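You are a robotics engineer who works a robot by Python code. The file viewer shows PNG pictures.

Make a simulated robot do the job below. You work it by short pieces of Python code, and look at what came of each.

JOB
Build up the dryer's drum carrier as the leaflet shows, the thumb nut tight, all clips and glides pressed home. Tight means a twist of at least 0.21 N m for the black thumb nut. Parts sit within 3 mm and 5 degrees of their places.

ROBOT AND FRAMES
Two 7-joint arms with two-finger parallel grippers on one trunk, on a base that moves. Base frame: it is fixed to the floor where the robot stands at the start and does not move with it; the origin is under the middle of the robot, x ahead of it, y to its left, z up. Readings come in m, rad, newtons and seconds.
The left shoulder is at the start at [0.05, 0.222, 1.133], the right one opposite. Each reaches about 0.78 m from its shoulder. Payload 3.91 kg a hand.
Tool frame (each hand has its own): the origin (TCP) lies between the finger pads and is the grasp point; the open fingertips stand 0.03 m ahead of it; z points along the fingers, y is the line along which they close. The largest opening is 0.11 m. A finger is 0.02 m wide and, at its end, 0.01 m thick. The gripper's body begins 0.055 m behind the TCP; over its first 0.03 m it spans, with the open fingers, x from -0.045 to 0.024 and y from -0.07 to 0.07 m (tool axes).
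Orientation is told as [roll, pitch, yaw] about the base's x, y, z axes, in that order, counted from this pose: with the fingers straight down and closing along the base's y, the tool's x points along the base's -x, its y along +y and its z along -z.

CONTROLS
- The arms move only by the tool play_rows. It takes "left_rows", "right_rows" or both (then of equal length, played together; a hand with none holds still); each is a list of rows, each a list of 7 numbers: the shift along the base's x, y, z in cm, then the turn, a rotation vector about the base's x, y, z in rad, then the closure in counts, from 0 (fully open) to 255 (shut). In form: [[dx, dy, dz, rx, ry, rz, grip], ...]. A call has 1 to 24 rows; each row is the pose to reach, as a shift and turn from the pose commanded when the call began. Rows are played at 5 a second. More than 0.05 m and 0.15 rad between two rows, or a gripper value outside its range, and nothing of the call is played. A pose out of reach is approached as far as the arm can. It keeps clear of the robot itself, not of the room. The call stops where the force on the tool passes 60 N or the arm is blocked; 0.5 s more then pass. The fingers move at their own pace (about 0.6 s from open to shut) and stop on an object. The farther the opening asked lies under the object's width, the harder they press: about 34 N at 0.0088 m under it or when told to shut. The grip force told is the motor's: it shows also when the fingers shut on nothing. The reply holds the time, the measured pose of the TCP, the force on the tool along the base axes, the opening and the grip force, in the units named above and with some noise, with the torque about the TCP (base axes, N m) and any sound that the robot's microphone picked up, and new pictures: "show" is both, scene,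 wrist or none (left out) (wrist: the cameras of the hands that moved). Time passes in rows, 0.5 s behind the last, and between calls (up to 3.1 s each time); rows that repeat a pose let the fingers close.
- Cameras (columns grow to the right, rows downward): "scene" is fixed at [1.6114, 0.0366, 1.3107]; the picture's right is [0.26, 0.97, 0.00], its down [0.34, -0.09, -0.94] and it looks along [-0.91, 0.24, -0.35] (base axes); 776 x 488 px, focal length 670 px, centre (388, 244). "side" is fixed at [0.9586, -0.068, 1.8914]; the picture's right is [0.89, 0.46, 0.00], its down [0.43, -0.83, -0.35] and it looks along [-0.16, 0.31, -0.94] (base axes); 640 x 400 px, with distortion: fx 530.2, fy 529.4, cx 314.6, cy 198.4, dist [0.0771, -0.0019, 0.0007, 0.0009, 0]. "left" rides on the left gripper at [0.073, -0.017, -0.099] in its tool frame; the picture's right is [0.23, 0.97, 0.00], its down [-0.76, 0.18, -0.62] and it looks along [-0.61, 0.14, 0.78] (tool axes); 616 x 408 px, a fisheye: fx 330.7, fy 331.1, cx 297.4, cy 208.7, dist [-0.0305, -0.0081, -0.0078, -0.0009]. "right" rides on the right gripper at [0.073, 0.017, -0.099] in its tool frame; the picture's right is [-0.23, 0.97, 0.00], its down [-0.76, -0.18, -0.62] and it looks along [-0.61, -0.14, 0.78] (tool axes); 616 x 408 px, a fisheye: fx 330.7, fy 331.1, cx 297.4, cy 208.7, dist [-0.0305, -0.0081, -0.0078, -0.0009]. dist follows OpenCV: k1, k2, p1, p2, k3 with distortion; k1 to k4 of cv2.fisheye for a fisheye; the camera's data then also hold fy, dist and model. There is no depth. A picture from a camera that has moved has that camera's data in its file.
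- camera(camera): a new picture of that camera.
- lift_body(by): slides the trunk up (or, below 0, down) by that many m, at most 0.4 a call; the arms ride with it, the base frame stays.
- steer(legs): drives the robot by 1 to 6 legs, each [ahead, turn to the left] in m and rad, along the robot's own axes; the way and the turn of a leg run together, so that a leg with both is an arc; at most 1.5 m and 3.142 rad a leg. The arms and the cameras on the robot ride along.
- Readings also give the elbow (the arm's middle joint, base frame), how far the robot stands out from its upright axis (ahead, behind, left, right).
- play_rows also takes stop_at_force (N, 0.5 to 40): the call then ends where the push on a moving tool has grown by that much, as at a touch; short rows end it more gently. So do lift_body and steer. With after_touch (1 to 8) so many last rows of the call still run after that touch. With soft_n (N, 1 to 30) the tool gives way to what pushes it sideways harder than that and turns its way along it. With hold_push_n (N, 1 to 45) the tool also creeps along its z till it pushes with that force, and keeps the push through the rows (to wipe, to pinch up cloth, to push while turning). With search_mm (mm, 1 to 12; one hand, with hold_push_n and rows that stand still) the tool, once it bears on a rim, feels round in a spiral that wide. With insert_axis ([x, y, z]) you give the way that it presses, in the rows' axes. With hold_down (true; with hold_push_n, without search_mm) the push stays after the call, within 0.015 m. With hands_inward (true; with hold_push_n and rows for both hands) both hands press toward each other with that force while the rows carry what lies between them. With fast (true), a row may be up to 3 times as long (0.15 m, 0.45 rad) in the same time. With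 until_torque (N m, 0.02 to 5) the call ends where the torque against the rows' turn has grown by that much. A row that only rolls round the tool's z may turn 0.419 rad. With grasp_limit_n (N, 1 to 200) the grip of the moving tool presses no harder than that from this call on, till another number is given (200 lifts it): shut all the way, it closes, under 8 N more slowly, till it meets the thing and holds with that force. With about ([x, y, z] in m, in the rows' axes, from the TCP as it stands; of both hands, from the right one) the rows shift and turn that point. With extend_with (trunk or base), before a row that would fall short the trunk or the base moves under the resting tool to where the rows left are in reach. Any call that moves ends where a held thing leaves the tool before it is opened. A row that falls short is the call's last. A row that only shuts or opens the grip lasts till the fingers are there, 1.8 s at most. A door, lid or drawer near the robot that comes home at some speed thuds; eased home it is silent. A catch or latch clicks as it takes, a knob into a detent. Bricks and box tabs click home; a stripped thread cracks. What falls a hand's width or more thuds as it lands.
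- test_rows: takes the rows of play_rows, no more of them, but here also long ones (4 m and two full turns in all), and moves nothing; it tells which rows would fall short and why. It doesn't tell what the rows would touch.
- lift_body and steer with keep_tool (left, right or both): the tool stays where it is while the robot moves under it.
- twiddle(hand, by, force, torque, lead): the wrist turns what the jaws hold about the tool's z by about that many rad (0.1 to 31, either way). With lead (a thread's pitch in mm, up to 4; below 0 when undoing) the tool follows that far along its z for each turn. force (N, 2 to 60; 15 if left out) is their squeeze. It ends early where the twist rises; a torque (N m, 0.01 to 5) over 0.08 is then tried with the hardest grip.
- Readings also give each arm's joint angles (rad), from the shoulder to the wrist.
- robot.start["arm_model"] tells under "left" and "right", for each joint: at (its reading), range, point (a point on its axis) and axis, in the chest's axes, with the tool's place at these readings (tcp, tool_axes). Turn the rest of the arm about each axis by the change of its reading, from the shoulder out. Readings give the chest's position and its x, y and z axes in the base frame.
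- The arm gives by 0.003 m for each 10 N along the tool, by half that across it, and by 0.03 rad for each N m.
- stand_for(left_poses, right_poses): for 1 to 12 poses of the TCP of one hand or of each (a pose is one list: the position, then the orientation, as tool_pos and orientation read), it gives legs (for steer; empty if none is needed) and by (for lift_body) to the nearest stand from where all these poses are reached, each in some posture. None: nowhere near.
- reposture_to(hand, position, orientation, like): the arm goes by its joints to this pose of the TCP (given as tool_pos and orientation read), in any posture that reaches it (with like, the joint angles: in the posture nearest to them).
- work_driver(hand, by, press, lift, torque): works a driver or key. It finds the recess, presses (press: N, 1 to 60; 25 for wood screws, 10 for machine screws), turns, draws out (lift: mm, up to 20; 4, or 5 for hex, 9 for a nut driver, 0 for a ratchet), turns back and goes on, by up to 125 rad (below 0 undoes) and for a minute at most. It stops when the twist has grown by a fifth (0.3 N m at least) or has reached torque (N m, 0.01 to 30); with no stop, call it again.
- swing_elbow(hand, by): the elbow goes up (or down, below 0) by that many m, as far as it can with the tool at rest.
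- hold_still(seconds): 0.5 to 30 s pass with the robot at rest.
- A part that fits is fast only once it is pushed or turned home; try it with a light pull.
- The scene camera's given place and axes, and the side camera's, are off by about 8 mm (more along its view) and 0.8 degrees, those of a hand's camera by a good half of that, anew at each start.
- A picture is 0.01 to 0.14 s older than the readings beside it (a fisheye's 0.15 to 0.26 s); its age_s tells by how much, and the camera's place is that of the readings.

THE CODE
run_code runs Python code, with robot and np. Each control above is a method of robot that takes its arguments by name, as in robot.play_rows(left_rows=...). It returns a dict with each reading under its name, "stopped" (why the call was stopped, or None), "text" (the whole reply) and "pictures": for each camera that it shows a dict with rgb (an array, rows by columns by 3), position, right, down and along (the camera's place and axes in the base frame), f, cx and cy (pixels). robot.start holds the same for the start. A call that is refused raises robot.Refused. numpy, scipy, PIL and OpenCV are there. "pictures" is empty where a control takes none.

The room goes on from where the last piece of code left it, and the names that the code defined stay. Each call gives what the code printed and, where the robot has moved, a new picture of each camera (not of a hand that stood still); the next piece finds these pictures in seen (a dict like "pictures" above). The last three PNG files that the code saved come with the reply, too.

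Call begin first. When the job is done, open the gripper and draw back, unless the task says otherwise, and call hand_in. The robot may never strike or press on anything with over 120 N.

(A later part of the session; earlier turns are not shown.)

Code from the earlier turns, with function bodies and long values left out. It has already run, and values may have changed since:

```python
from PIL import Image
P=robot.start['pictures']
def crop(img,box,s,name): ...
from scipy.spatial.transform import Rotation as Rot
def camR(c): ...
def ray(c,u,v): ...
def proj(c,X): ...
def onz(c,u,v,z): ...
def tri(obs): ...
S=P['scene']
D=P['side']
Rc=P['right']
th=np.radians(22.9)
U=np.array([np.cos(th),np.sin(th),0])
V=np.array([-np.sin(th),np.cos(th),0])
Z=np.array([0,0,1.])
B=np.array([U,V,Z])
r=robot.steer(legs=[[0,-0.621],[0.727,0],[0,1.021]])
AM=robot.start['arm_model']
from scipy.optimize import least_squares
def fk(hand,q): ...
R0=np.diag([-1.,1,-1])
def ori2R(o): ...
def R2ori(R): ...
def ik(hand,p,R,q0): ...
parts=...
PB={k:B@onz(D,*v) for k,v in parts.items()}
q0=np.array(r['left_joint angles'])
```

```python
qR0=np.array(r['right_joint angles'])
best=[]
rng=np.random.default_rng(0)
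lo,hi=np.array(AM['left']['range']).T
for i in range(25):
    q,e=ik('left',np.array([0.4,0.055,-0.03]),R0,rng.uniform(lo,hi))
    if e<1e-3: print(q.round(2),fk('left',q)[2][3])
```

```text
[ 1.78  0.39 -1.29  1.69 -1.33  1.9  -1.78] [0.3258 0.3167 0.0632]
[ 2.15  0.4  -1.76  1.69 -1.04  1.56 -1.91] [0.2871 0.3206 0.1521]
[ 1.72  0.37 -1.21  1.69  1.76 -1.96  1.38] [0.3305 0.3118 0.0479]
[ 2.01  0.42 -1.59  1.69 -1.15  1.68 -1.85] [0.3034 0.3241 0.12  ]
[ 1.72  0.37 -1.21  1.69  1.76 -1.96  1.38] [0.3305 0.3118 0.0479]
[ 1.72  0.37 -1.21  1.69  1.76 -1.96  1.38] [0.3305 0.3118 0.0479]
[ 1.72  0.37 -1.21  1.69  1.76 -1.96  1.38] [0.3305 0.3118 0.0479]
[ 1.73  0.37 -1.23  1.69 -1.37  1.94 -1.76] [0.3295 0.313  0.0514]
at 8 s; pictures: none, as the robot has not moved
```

```python
qL0=np.array([1.8,0.4,-1.33,1.69,-1.3,1.87,-1.78])
for cu,cv_,cz in [(1.05,-.48,1.133),(1.05,-.44,1.133),(1.0,-.46,1.133)]:
  print(cu,cv_,cz)
  for k,p in PB.items():
    out=''
    for dz in (-0.0,0.09):
        pc=np.array([p[1]-cv_,-(p[0]-cu),p[2]+dz-cz])
        q,e=ik('left',pc,ori2R([0,0,0]),qL0); out+=f' {e:.4f} {q.round(2)}'
    print(f'{k:10s}',out)
```

```text
1.05 -0.48 1.133
red1        0.0000 [ 1.45  1.7  -1.71  2.11 -1.69  1.34 -2.72] 0.0000 [ 1.63  1.73 -1.55  2.13 -1.53  1.65 -2.73]
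red5        0.0000 [ 1.38  1.16 -1.66  2.38 -1.81  1.45 -1.91] 0.0000 [ 1.56  1.18 -1.46  2.41 -1.5   1.64 -1.91]
wheel1      0.0309 [ 1.53  0.67 -1.67  0.77 -1.57  1.39 -2.95] 0.0322 [ 1.68  0.68 -1.64  0.78 -1.57  1.56 -2.95]
wheel2      0.0000 [ 1.49  0.61 -1.56  0.98 -1.61  1.5  -2.76] 0.0000 [ 1.64  0.6  -1.52  0.98 -1.57  1.67 -2.77]
glide_far   0.0334 [ 1.49  0.41 -1.65  0.53 -1.57  1.36 -2.95] 0.0327 [ 1.64  0.42 -1.62  0.55 -1.57  1.52 -2.95]
glide_l     0.0000 [ 1.44  1.1  -1.57  1.31 -1.6   1.44 -2.93] 0.0000 [ 1.6   1.11 -1.5   1.33 -1.58  1.66 -2.93]
postR       0.0000 [ 1.57 -0.22 -1.58  1.24 -1.57  1.57 -1.68] 0.0000 [ 1.74 -0.24 -1.46  1.19 -1.44  1.7  -1.7 ]
postL       0.0000 [ 1.52  0.62 -1.52  1.97 -1.6   1.61 -1.79] 0.0000 [ 1.67  0.59 -1.39  1.93 -1.41  1.77 -1.79]
stud        0.0000 [ 1.46  0.42 -1.57  2.11 -1.69  1.58 -1.45] 0.0000 [ 1.64  0.41 -1.43  2.1  -1.43  1.69 -1.44]
peg         0.0000 [ 1.46  0.02 -1.62  1.77 -1.69  1.54 -1.38] 0.0000 [ 1.65  0.02 -1.48  1.77 -1.48  1.64 -1.38]
1.05 -0.44 1.133
red1        0.0000 [ 1.46  1.84 -1.74  2.23 -1.72  1.33 -2.74] 0.0000 [ 1.66  1.87 -1.56  2.25 -1.53  1.67 -2.76]
red5        0.0116 [ 1.4   1.2  -1.72  2.46 -1.81  1.44 -1.86] 0.0185 [ 1.78  1.2  -1.69  2.46 -1.4   1.58 -1.89]
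wheel1      0.0125 [ 1.52  0.78 -1.63  0.93 -1.57  1.44 -2.95] 0.0133 [ 1.67  0.78 -1.59  0.93 -1.57  1.63 -2.95]
wheel2      0.0000 [ 1.48  0.76 -1.56  1.27 -1.62  1.5  -2.63] 0.0000 [ 1.62  0.75 -1.5   1.26 -1.57  1.69 -2.63]
glide_far   0.0095 [ 1.48  0.49 -1.61  0.66 -1.57  1.43 -2.95] 0.0086 [ 1.63  0.5  -1.58  0.67 -1.57  1.6  -2.95]
glide_l     0.0000 [ 1.44  1.24 -1.59  1.51 -1.61  1.43 -2.87] 0.0000 [ 1.59  1.25 -1.49  1.53 -1.57  1.67 -2.86]
postR       0.0000 [ 1.57 -0.21 -1.57  1.4  -1.57  1.57 -1.53] 0.0000 [ 1.75 -0.22 -1.45  1.35 -1.42  1.69 -1.55]
postL       0.0000 [ 1.51  0.65 -1.51  2.13 -1.6   1.62 -1.66] 0.0000 [ 1.68  0.63 -1.37  2.08 -1.36  1.76 -1.66]
stud        0.0000 [ 1.45  0.4  -1.59  2.24 -1.7   1.59 -1.3 ] 0.0000 [ 1.66  0.39 -1.42  2.22 -1.39  1.67 -1.3 ]
peg         0.0000 [ 1.45 -0.   -1.62  1.89 -1.7   1.56 -1.25] 0.0000 [ 1.66 -0.01 -1.48  1.89 -1.46  1.63 -1.24]
1.0 -0.46 1.133
red1        0.0000 [ 1.44  1.68 -1.72  2.29 -1.75  1.35 -2.52] 0.0000 [ 1.64  1.71 -1.54  2.32 -1.51  1.65 -2.54]
red5        0.0000 [ 1.36  0.98 -1.65  2.43 -1.85  1.49 -1.67] 0.0005 [ 1.56  0.98 -1.45  2.46 -1.49  1.64 -1.66]
wheel1      0.0046 [ 1.5   0.63 -1.6   0.8  -1.57  1.47 -2.95] 0.0049 [ 1.65  0.63 -1.56  0.8  -1.57  1.65 -2.95]
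wheel2      0.0000 [ 1.48  0.6  -1.57  1.16 -1.62  1.5  -2.58] 0.0000 [ 1.63  0.6  -1.51  1.16 -1.57  1.68 -2.58]
glide_far   0.0108 [ 1.48  0.32 -1.61  0.49 -1.57  1.43 -2.95] 0.0096 [ 1.63  0.33 -1.57  0.5  -1.57  1.6  -2.95]
glide_l     0.0000 [ 1.44  1.13 -1.58  1.53 -1.62  1.44 -2.74] 0.0000 [ 1.59  1.14 -1.49  1.54 -1.57  1.67 -2.74]
postR       0.0091 [ 1.57 -0.35 -1.57  1.14 -1.58  1.54 -1.65] 0.0106 [ 1.85 -0.35 -1.57  1.1  -1.3   1.57 -1.68]
postL       0.0000 [ 1.52  0.46 -1.52  1.96 -1.6   1.61 -1.64] 0.0000 [ 1.69  0.44 -1.39  1.92 -1.39  1.75 -1.64]
stud        0.0000 [ 1.46  0.23 -1.59  2.04 -1.68  1.58 -1.33] 0.0000 [ 1.66  0.22 -1.44  2.03 -1.43  1.67 -1.32]
peg         0.0000 [ 1.47 -0.15 -1.63  1.64 -1.67  1.53 -1.34] 0.0000 [ 1.67 -0.16 -1.49  1.64 -1.47  1.63 -1.34]
at 8 s; pictures: none, as the robot has not moved
```

```python
r=robot.steer(legs=[[0.665,0],[0,th+np.pi/2-0.389]])
x,y,h=r['robot x, y, heading']; print(B@np.array([x,y,0]),h-th)
print(r['text'])
```

```text
[ 1.0332 -0.6259  0.    ] 1.5813196012932986
time: 15.7
left_tool_pos: [0.836, 0.0047, 1.0875]
left_orientation: [-0.002, 0.001, 1.98]
left_force: [-0.1, -0.1, -1.1]
left_torque: [-0.04, 0.01, 0.0]
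left_finger_gap: 0.1099
left_grip_force: 0.0
left_joint angles: [-0.325, 2.086, 0.717, 2.211, -0.983, 1.532, -2.246]
left_elbow: [0.7168, -0.2568, 1.2787]
right_tool_pos: [1.0888, 0.2138, 1.1021]
right_orientation: [0.001, -0.001, 1.979]
right_force: [-0.1, 0.5, 0.1]
right_torque: [-0.02, -0.02, 0.0]
right_finger_gap: 0.1102
right_grip_force: 0.0
right_joint angles: [1.824, 0.396, -1.354, 1.684, -1.292, 1.85, -1.787]
right_elbow: [1.3613, 0.2478, 1.2068]
trunk travel left (down, up): [-0.375, 0.107]
robot x, y, heading: [1.1953, -0.1745, 1.981]
stands out: [0.445, 0.293, 0.547, 0.381]
chest position: [1.196, -0.1758, 1.1331]
chest axes: [[-0.3965, 0.918, 0.0], [-0.918, -0.3965, -0.0002], [-0.0002, -0.0001, 1.0]]
at 16 s; pictures: scene, right, left, side
```

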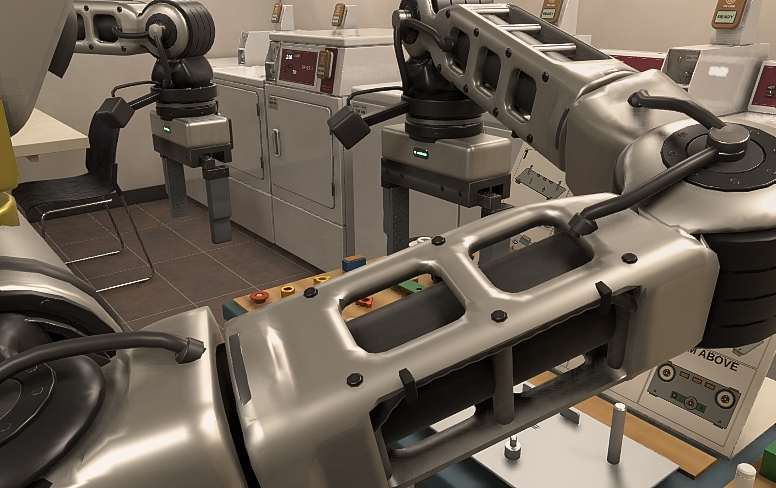

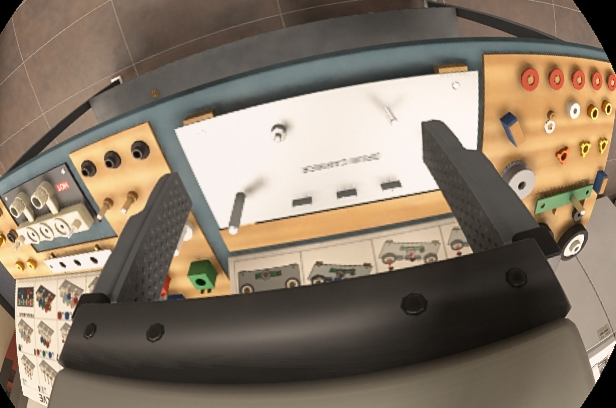

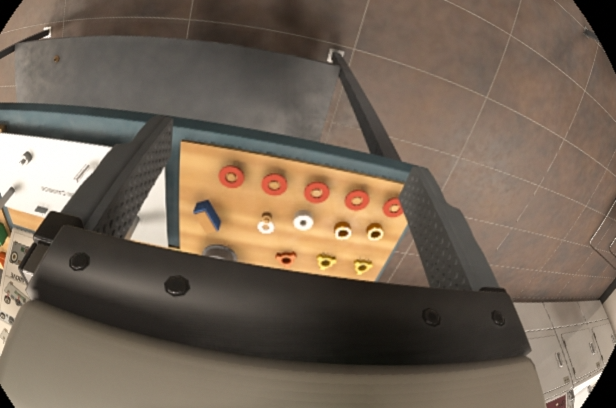

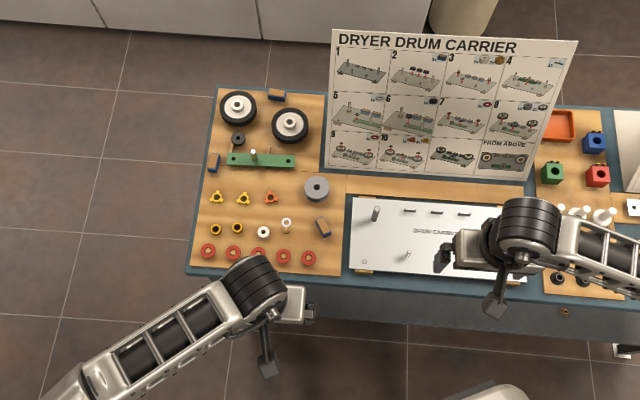

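```python
H=th+np.pi/2
def chest(r): return np.array(r['chest position']), np.array(r['chest axes']).T
cp,cR=chest(r)
p=np.array(r['left_tool_pos'])+np.array([0,0,0.04])
q,e=ik('left',cR.T@(p-cp),cR.T@ori2R([0,0,H]),qL0); print(q,e)
try:
    r=robot.reposture_to(hand='left',position=list(p),orientation=[0,0,H],like=list(q)); print(r['text'])
except robot.Refused as ex: print('refused',ex)
```

```text
[ 2.0435  1.1468 -1.4006  2.1267 -1.0582  1.9571 -2.05  ] 1.4770286062629743e-06
time: 20.7
left_tool_pos: [0.836, 0.0051, 1.1277]
left_orientation: [0.002, 0.001, 1.969]
left_force: [-0.7, -0.3, -0.3]
left_torque: [0.03, 0.03, 0.02]
left_finger_gap: 0.1099
left_grip_force: 0.0
left_joint angles: [2.056, 1.148, -1.415, 2.122, -1.059, 1.957, -2.058]
left_elbow: [0.6842, -0.2101, 1.1986]
right_tool_pos: [1.0892, 0.214, 1.1021]
right_orientation: [0.001, -0.001, 1.977]
right_force: [0.6, 0.6, 0.6]
right_torque: [0.01, -0.01, -0.01]
right_finger_gap: 0.1102
right_grip_force: 0.1
right_joint angles: [1.82, 0.396, -1.347, 1.684, -1.295, 1.854, -1.785]
right_elbow: [1.362, 0.2456, 1.2061]
trunk travel left (down, up): [-0.375, 0.107]
robot x, y, heading: [1.1953, -0.1746, 1.979]
stands out: [0.445, 0.293, 0.55, 0.381]
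chest position: [1.1961, -0.1757, 1.1328]
chest axes: [[-0.396, 0.9183, 0.0], [-0.9183, -0.396, 0.0], [0.0, 0.0, 1.0]]
at 21 s; pictures: scene, left, side
```

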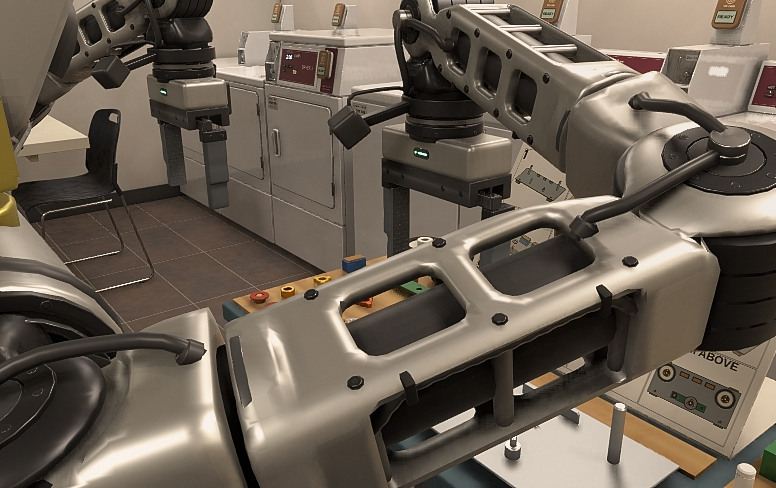

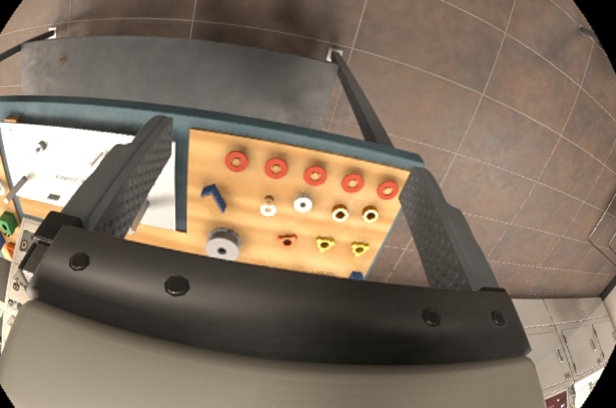

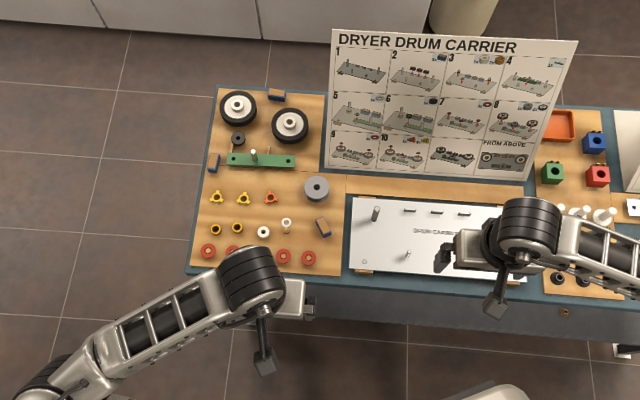

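```python
r=robot.steer(legs=[[0.15,-0.009]])
x,y,h=r['robot x, y, heading']; print(B@np.array([x,y,0]),h-th,r['stopped'])
L=[]
for i in range(8):
    r=robot.hold_still(seconds=0.5); L.append(np.r_[r['left_tool_pos'],r['left_orientation'],r['left_force'],r['chest position']])
L=np.array(L); print(L); print(L.std(0))
c=robot.camera(camera='left'); print(c.keys()); print(c['text'])
```

```text
[ 1.0337 -0.4971  0.    ] 1.5673196012932986 stopped in leg 1: the robot was blocked (the scanner: something stands in the base's way); the commanded pose is now the measured one
[[ 0.786   0.1262  1.1277  0.001  -0.001   1.965   0.2     0.1     1.2     1.1466 -0.0579  1.1331]
 [ 0.786   0.1262  1.1277  0.001  -0.001   1.965  -0.1     0.5    -0.8     1.1466 -0.0579  1.1331]
 [ 0.786   0.1262  1.1277  0.001  -0.001   1.965   0.4     0.1    -0.5     1.1466 -0.0579  1.1331]
 [ 0.786   0.1262  1.1277  0.001  -0.001   1.965  -0.1     0.3    -0.9     1.1466 -0.0579  1.1331]
 [ 0.786   0.1262  1.1277  0.001  -0.001   1.965   1.      0.3     0.2     1.1466 -0.0579  1.1331]
 [ 0.786   0.1262  1.1277  0.001  -0.001   1.965  -0.2     0.1     0.1     1.1466 -0.0579  1.1331]
 [ 0.786   0.1262  1.1277  0.001  -0.001   1.965  -0.4     0.3    -0.8     1.1466 -0.0579  1.1331]
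 [ 0.786   0.1262  1.1277  0.001  -0.001   1.965   0.5    -0.5     0.6     1.1466 -0.0579  1.1331]]
[0.     0.     0.     0.     0.     0.     0.427  0.2784 0.7149 0.     0.     0.    ]
dict_keys(['stopped', 'text', 'taken', 'pictures'])
taken
at 30 s; pictures: scene, right, left, side
```

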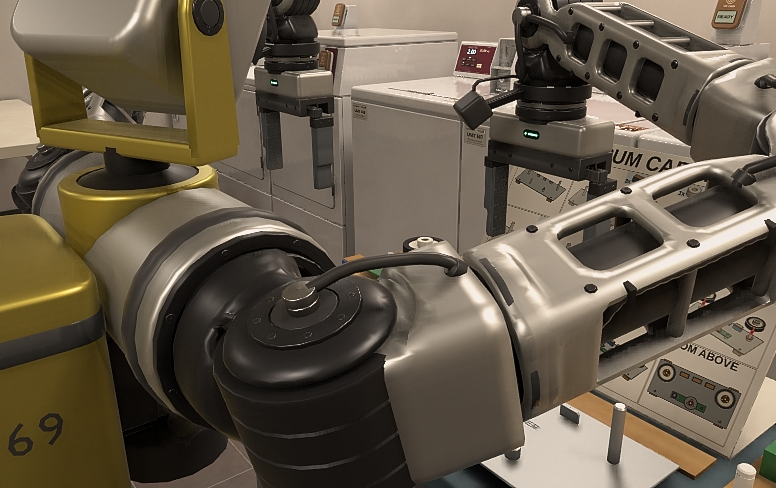

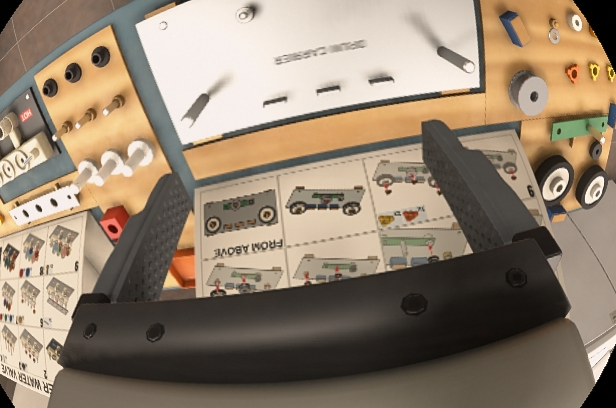

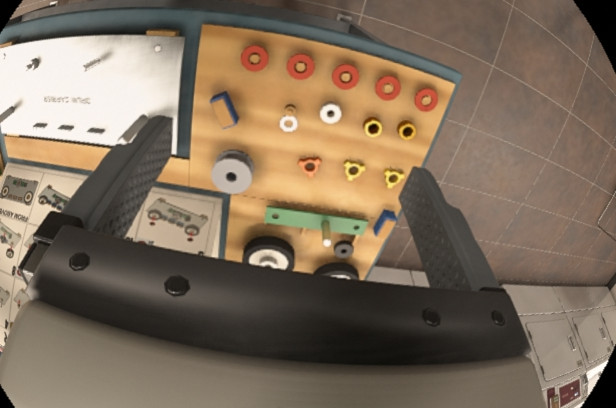

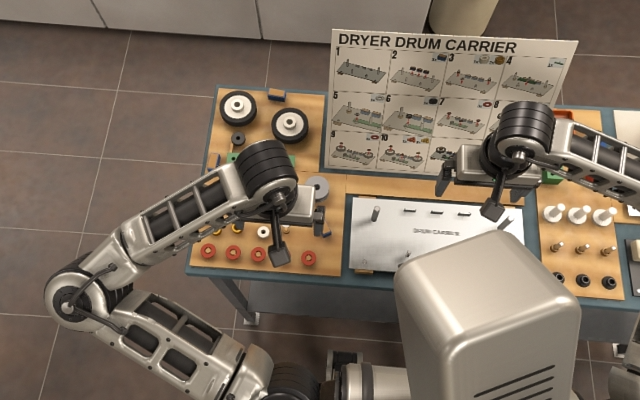

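```python
ST={'r':r,'grip':{'left':0,'right':0}}
def upd(r):
    if 'left_tool_pos' in r: ST['r']=r
    return r
def pose(hand,r=None):
    r=r or ST['r']; return B@np.array(r[hand+'_tool_pos']), B@ori2R(r[hand+'_orientation'])
def Rb(yaw=0,pitch=0,roll=0):
    # tool rotation in bench axes; yaw about z (deg), pitch>0: fingers lean away from robot, roll>0: fingers lean to the left
    return Rot.from_euler('z',90+yaw,degrees=True).as_matrix()@Rot.from_euler('y',-pitch,degrees=True).as_matrix()@Rot.from_euler('x',roll,degrees=True).as_matrix()@R0
def mkrows(dp,dr,g,step=0.03,rstep=0.12,hold=0,n=None):
    n=n or max(1,int(np.ceil(max(np.linalg.norm(dp)/step,np.linalg.norm(dr)/rstep))))
    rows=[[float(x) for x in np.r_[B.T@dp*100*(i+1)/n,B.T@dr*(i+1)/n]]+[g] for i in range(n)]
    return rows+[rows[-1]]*hold
def show(r,hand='left',tag=''):
    p,R=pose(hand,r)
    print(tag,hand,'p',p,'rot',np.degrees(Rot.from_matrix(R@Rb().T).as_rotvec()).round(2),'F',(B@np.array(r[hand+'_force'])).round(1),'T',(B@np.array(r[hand+'_torque'])).round(2),'gap',r[hand+'_finger_gap'],'gf',r[hand+'_grip_force'],'stop',r['stopped'], {k:v for k,v in r.items() if k not in BASEKEYS})
BASEKEYS=set(robot.start.keys())
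def goto(hand,p=None,R=None,g=None,step=0.03,rstep=0.12,hold=0,quiet=False,**kw):
    if g is not None: ST['grip'][hand]=g
    g=ST['grip'][hand]
    for it in range(5):
        p0,Rn=pose(hand)
        dp=np.zeros(3) if p is None else np.array(p,float)-p0
        dr=np.zeros(3) if R is None else Rot.from_matrix(R@Rn.T).as_rotvec()
        rows=mkrows(dp,dr,g,step,rstep,hold)
        r=upd(robot.play_rows(**{hand+'_rows':rows[:24]},**kw))
        if len(rows)<=24 or r['stopped']: break
    if not quiet or r['stopped']: show(r,hand)
    return r
def rel(hand,dp=(0,0,0),dr=(0,0,0),g=None,step=0.03,rstep=0.12,hold=0,n=None,quiet=False,**kw):
    if g is not None: ST['grip'][hand]=g
    rows=mkrows(np.array(dp,float),np.array(dr,float),ST['grip'][hand],step,rstep,hold,n)
    r=upd(robot.play_rows(**{hand+'_rows':rows},**kw))
    if not quiet or r['stopped']: show(r,hand)
    return r
SN=[]
def snap(hand,settle=0.5):
    r=upd(robot.hold_still(seconds=settle))
    c=dict(robot.camera(camera=hand)['pictures'][hand])
    c['hand']=hand; c['tp'],c['tR']=pose(hand); c['gap']=r[hand+'_finger_gap']; c['q']=np.array(r[hand+'_joint angles'])
    c['id']=len(SN); SN.append(c); return c
def save(c,name,box=None,s=2,rot=False):
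    img=c['rgb']; box=box or (0,0,img.shape[1],img.shape[0])
    crop(img,box,s,name)
    if rot: Image.open(name).rotate(180).save(name)
show(r,'right'); show(r,'left')
# leaflet corners
for k,(a,b) in {'BL':((450,315),(324,167.5)),'BR':((731,458),(526,181)),'TL':((529,128),(332,29))}.items(): print(k,B@tri([(S,*a),(D,*b)])[0])
```

```text
right p [ 1.0882 -0.0988  1.1019] rot [ 0.06 -0.06 -0.14] F [-0.2  0.3 -0.5] T [ 0.02 -0.02 -0.02] gap 0.1102 gf 0.1 stop None {'left_mean force': [-0.24, -0.07, -0.13], 'right_mean force': [-0.14, 0.13, -0.05], 'stops so far': 1}
 left p [ 0.7732 -0.1896  1.1277] rot [ 0.06  0.06 -0.31] F [ 0.3 -0.7  0.6] T [-0.01 -0.01  0.01] gap 0.1099 gf 0.1 stop None {'left_mean force': [-0.24, -0.07, -0.13], 'right_mean force': [-0.14, 0.13, -0.05], 'stops so far': 1}
BL [0.8446 0.0222 0.8653]
BR [1.2633 0.0218 0.868 ]
TL [0.8437 0.1705 1.1253]
at 30 s; pictures: none, as the robot has not moved
```

```python
goto('right',[1.17,-0.02,1.01],Rb(0,22))
c1=snap('right'); save(c1,'a.png',(130,0,500,300),4,True)
goto('right',[1.17,0.03,1.10],Rb(0,25))
c2=snap('right'); save(c2,'b.png',(130,0,500,300),4,True)
```

```text
right p [ 1.1696 -0.02    1.0109] rot [21.89  0.05 -0.02] F [-0.4  0.2 -0.5] T [ 0.   -0.02 -0.03] gap 0.1102 gf 0.1 stop None {"right joints allow a turn about the tool's z of": [5.061, -1.047], 'stops so far': 1}
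 right p [1.1721 0.0293 1.1007] rot [25.15 -0.02  0.13] F [ 1.4  0.4 -0.6] T [-0.01  0.03  0.01] gap 0.1102 gf 0.0 stop None {"right joints allow a turn about the tool's z of": [5.236, -0.873], 'stops so far': 1}
at 34 s; pictures: scene, right, side, a.png, b.png
```

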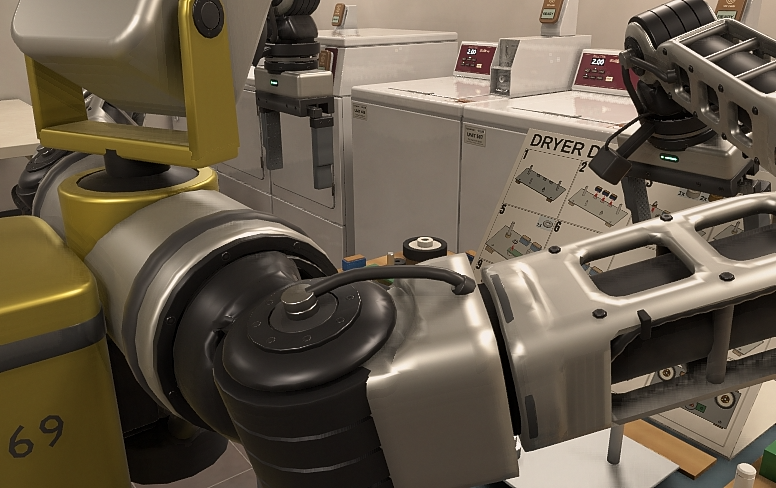

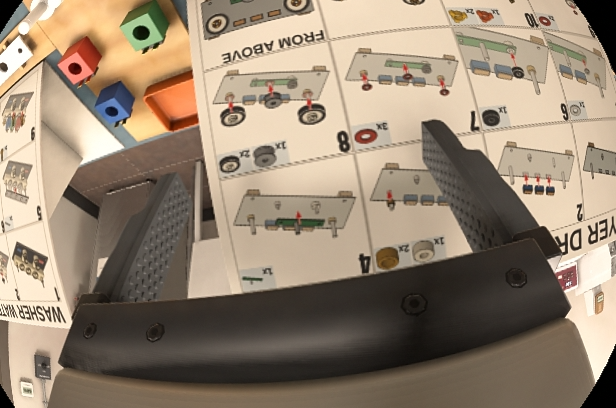

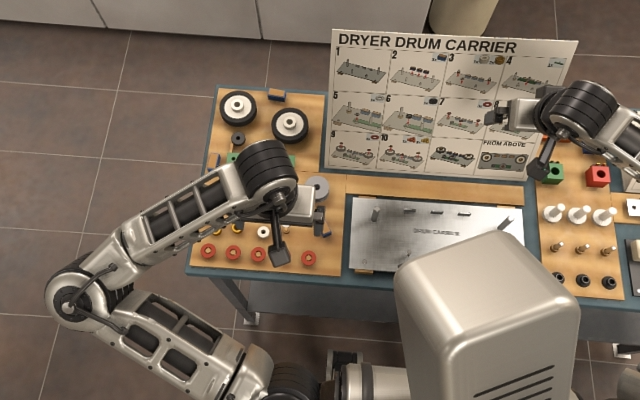

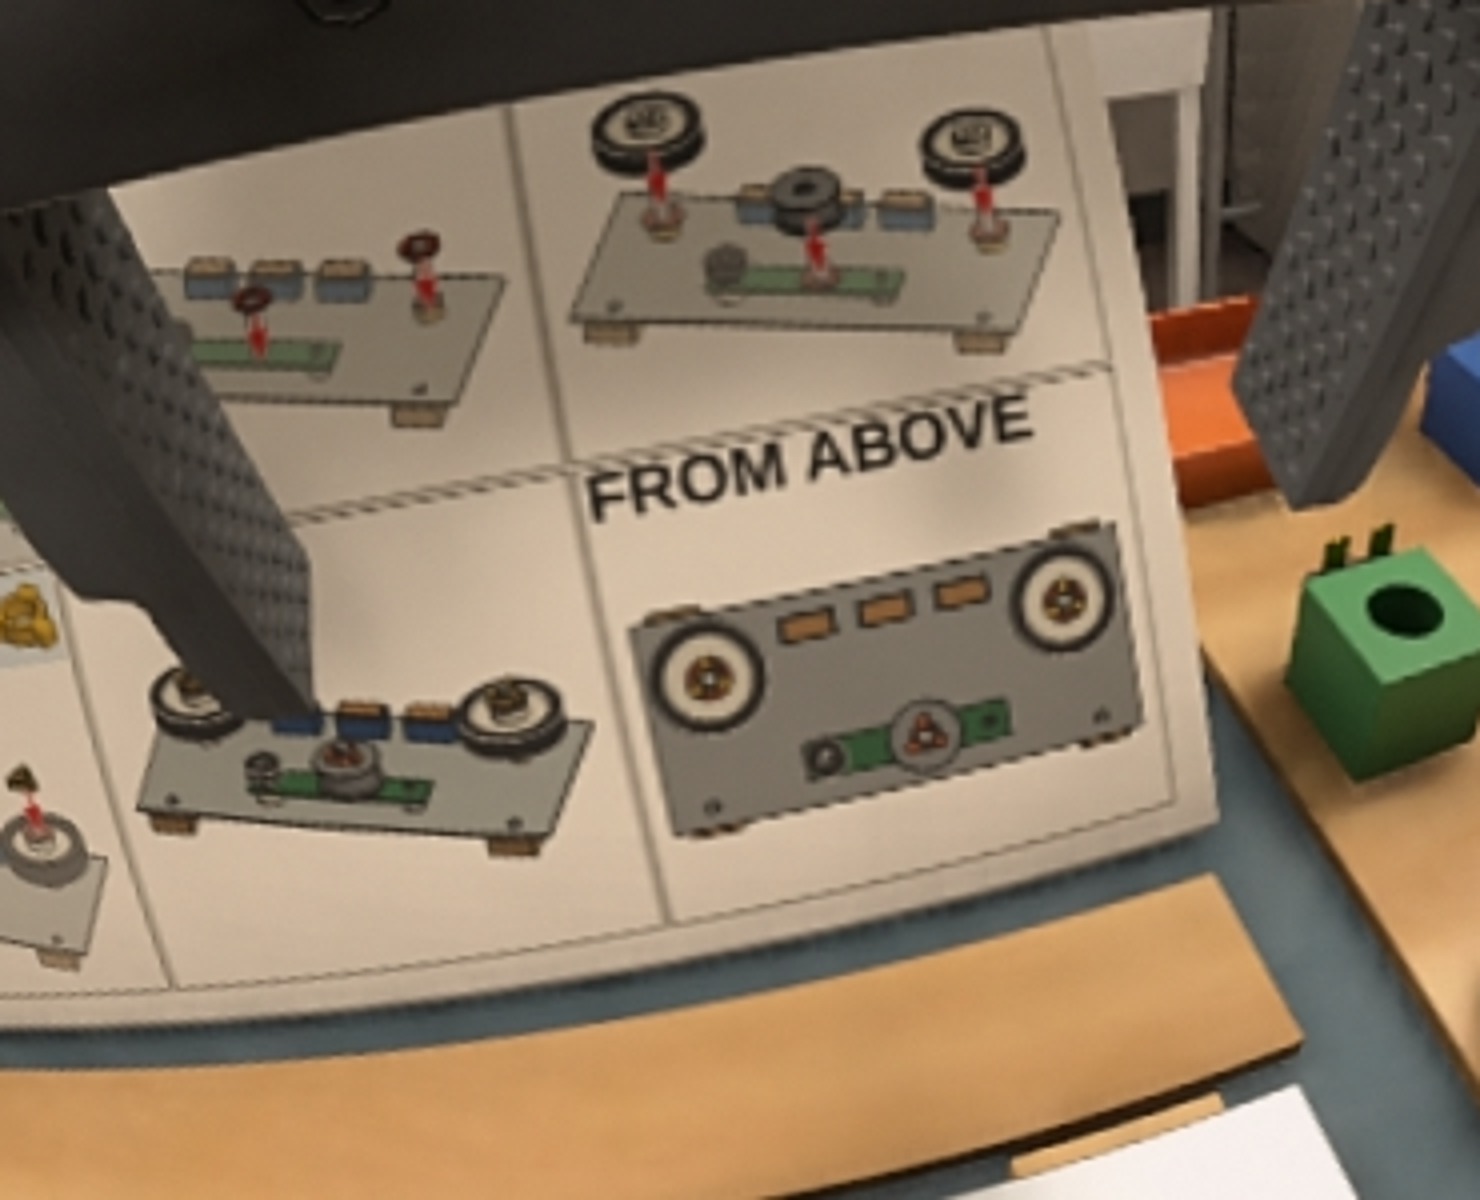

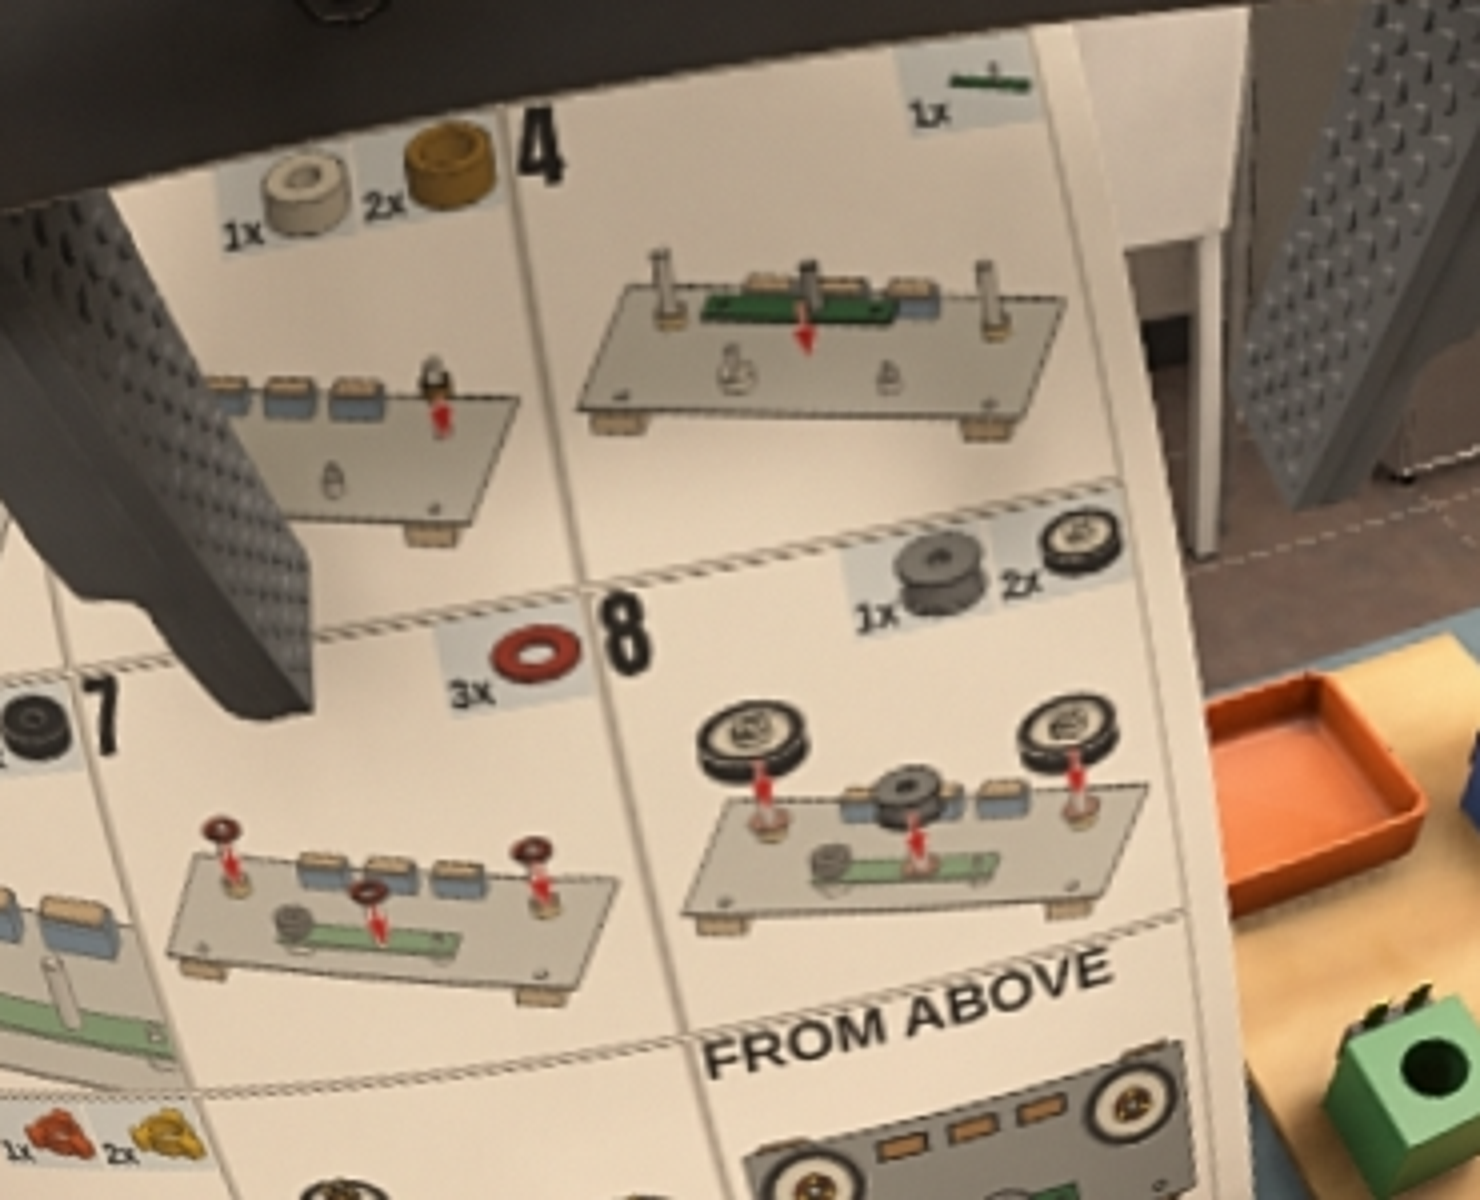

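```python
goto('right',[0.99,0.0,1.10],Rb(15,22))
c1=snap('right'); save(c1,'a.png',(130,0,500,300),4,True)
goto('right',[0.99,-0.03,1.02],Rb(15,20))
c2=snap('right'); save(c2,'b.png',(130,0,500,300),4,True)
```

```text
right p [0.9903 0.0006 1.0997] rot [22.06  2.82 14.94] F [1.7 0.2 0.3] T [ 0.04 -0.04  0.02] gap 0.1102 gf 0.0 stop None {"right joints allow a turn about the tool's z of": [5.236, -0.873], 'stops so far': 1}
 right p [ 0.9892 -0.0284  1.0203] rot [19.8   2.83 14.87] F [-0.   0.2 -0.5] T [-0.01 -0.02 -0.01] gap 0.1102 gf 0.2 stop None {"right joints allow a turn about the tool's z of": [5.236, -0.873], 'stops so far': 1}
at 38 s; pictures: scene, right, side, a.png, b.png
```

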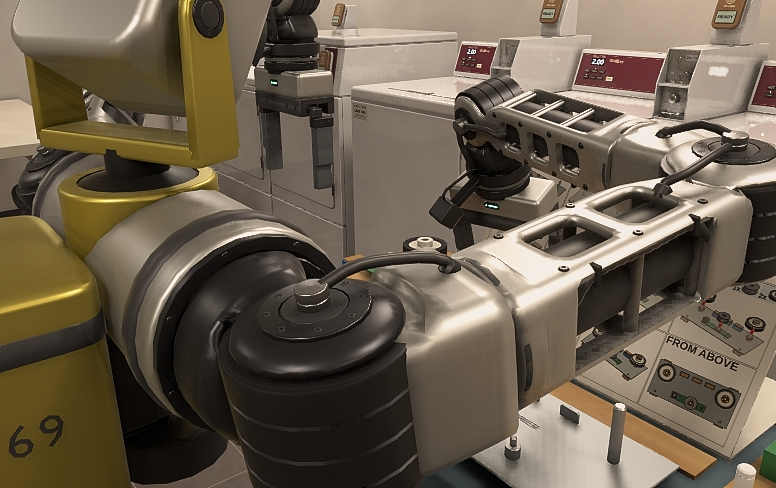

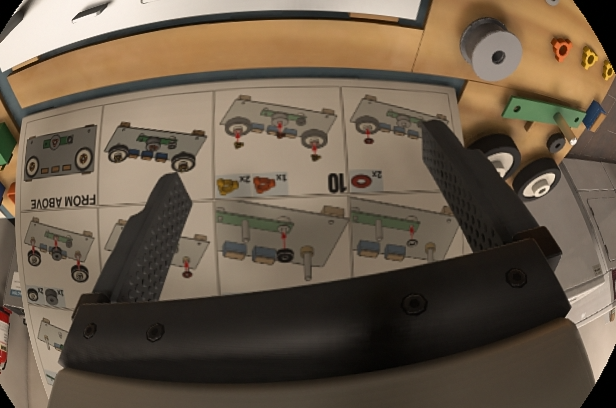

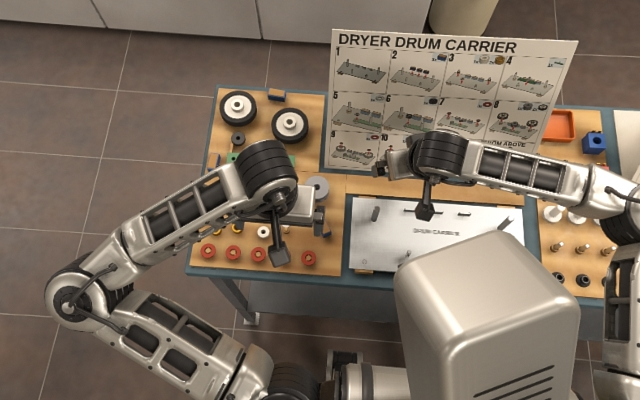

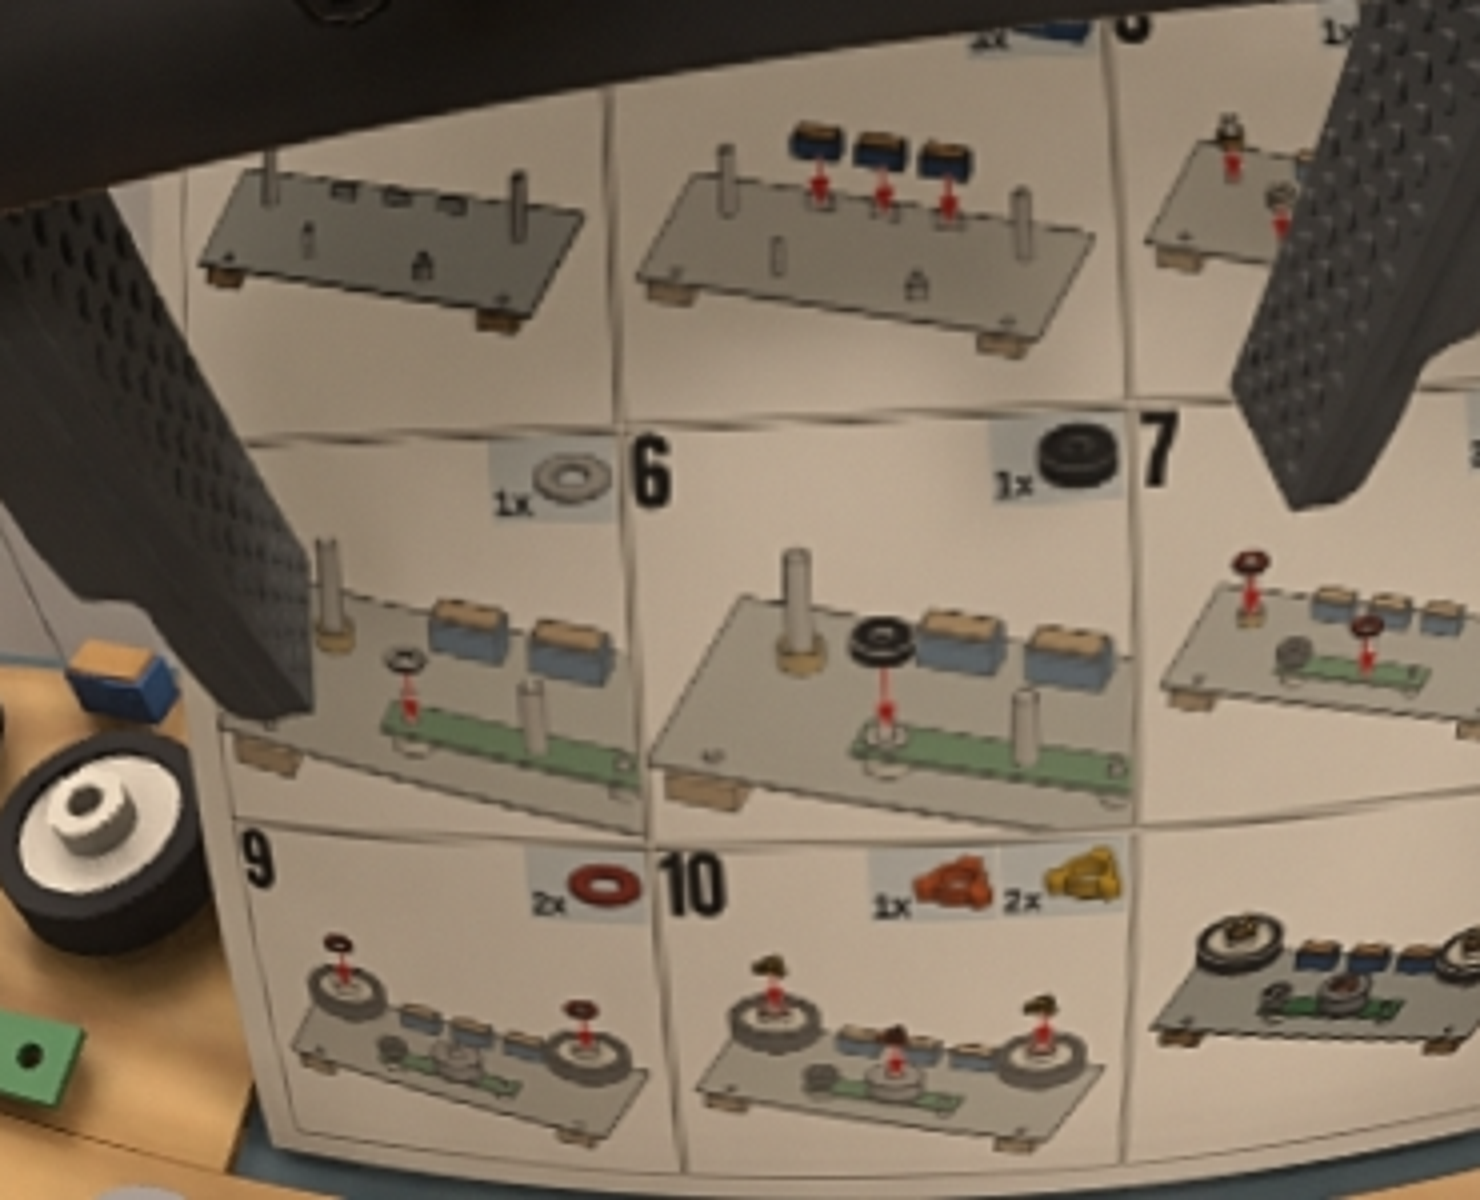

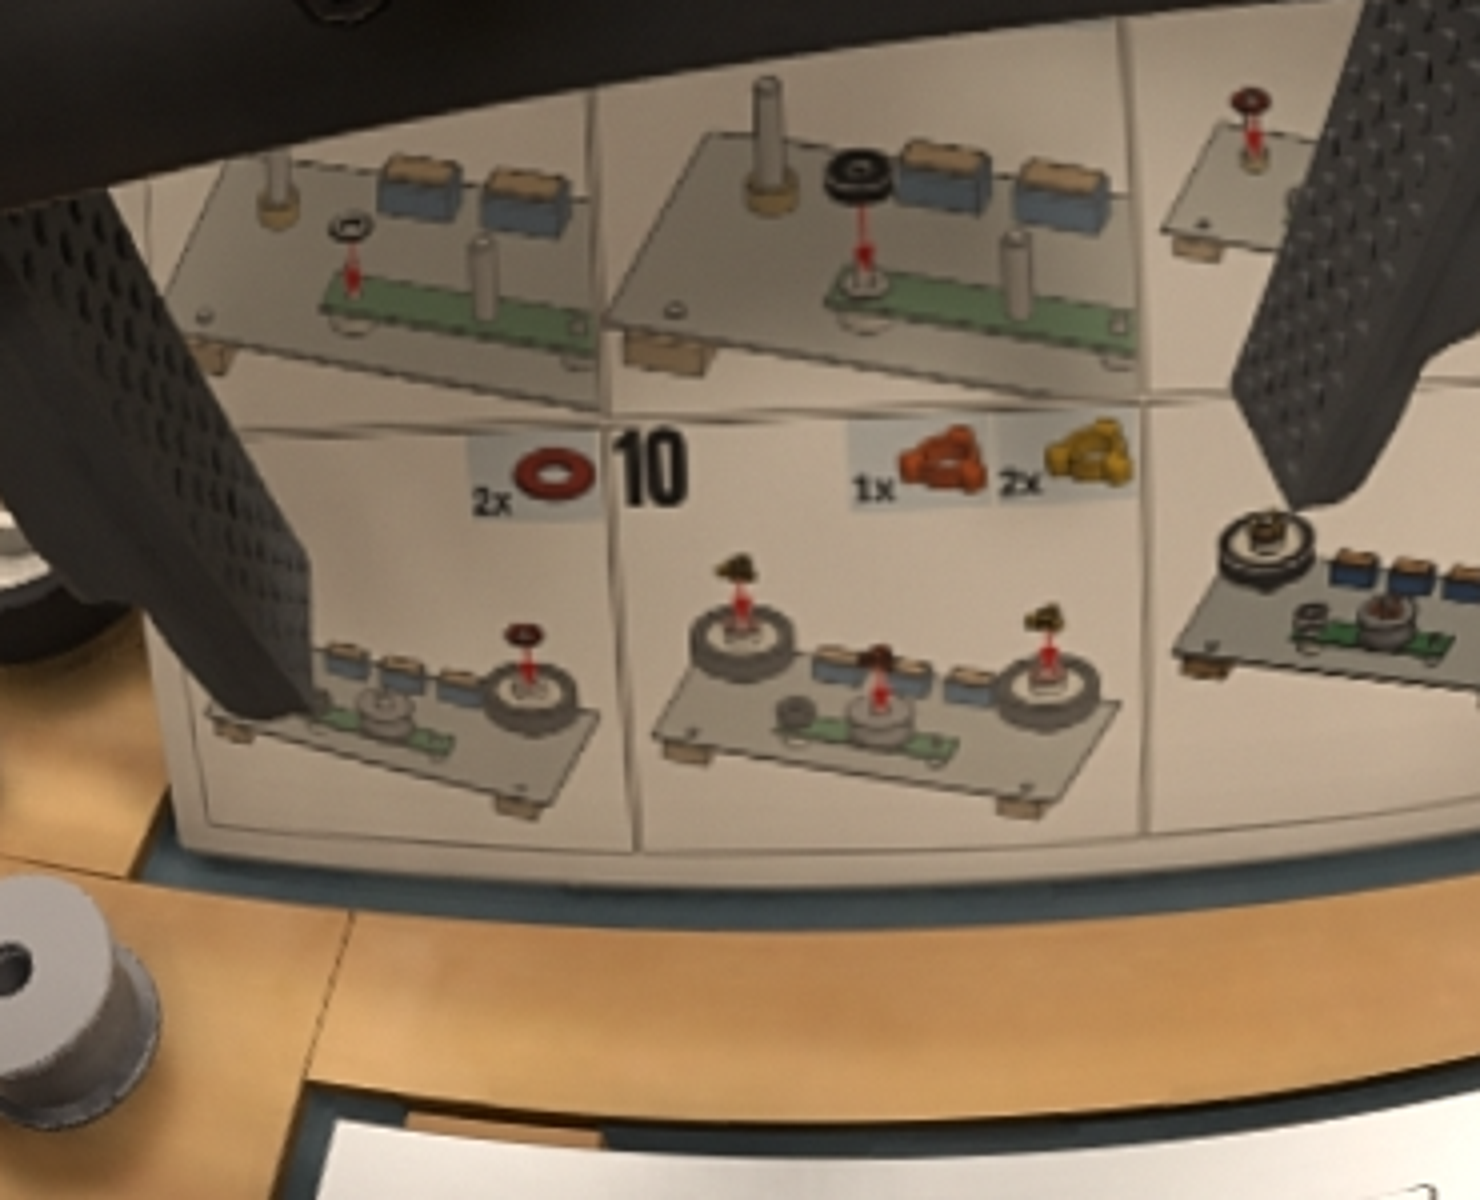

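```python
RV=[]
for p,R in [([1.0,-0.07,1.02],Rb(10,0)),([1.07,-0.08,1.0],Rb(0,0)),([1.17,-0.07,1.02],Rb(-20,0)),([1.10,-0.13,1.0],Rb(40,0)),([1.10,-0.14,0.99],Rb(0,15))]:
    goto('right',p,R); RV.append(snap('right'))
save(RV[1],'a.png',(100,0,520,300),3.5,True); save(RV[4],'b.png',(100,0,520,300),3.5,True); save(RV[3],'c.png',(100,0,520,300),3.5,True)
goto('right',[1.2,-0.2,1.09],Rb(10,0))
goto('right',[1.38,-0.2,1.09],Rb(10,0))
```

```text
right p [ 0.9998 -0.0724  1.0198] rot [-0.22 -0.13  9.89] F [ 0.6  0.1 -0.2] T [ 0.04  0.03 -0.01] gap 0.1102 gf 0.0 stop None {"right joints allow a turn about the tool's z of": [5.061, -1.047], 'stops so far': 1}
 right p [ 1.0701 -0.0799  0.9984] rot [-0.06 -0.11 -0.2 ] F [-0.9 -0.4 -0.6] T [-0.01  0.   -0.02] gap 0.1102 gf 0.1 stop None {"right joints allow a turn about the tool's z of": [4.887, -1.047], 'stops so far': 1}
 right p [ 1.1702 -0.0705  1.0226] rot [ -0.09  -0.16 -20.2 ] F [0.4 0.5 0. ] T [-0.02 -0.01  0.01] gap 0.1102 gf 0.0 stop None {"right joints allow a turn about the tool's z of": [4.712, -1.222], 'stops so far': 1}
 right p [ 1.0987 -0.1303  0.9985] rot [ 0.    0.   40.19] F [0.2 0.1 0.2] T [ 0.01  0.04 -0.01] gap 0.1102 gf 0.1 stop None {"right joints allow a turn about the tool's z of": [5.411, -0.524], 'stops so far': 1}
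 right p [ 1.0998 -0.1401  0.99  ] rot [14.95  0.04  0.31] F [-1.3 -0.7  0.1] T [ 0.01 -0.04  0.02] gap 0.1102 gf 0.1 stop None {"right joints allow a turn about the tool's z of": [4.538, -1.396], 'stops so far': 1}
 right p [ 1.2008 -0.199   1.09  ] rot [-0.19  0.16 10.  ] F [0.2 0.4 0.5] T [-0.02 -0.04  0.02] gap 0.1102 gf 0.1 stop None {"right joints allow a turn about the tool's z of": [5.411, -1.222], 'stops so far': 1}
 right p [ 1.3799 -0.2     1.09  ] rot [0.21 0.19 9.94] F [ 1.  -0.2  0.3] T [ 0.   -0.02  0.01] gap 0.1102 gf 0.1 stop None {"right joints allow a turn about the tool's z of": [5.411, -0.349], 'stops so far': 1}
at 51 s; pictures: scene, right, side, a.png, b.png, c.png
```

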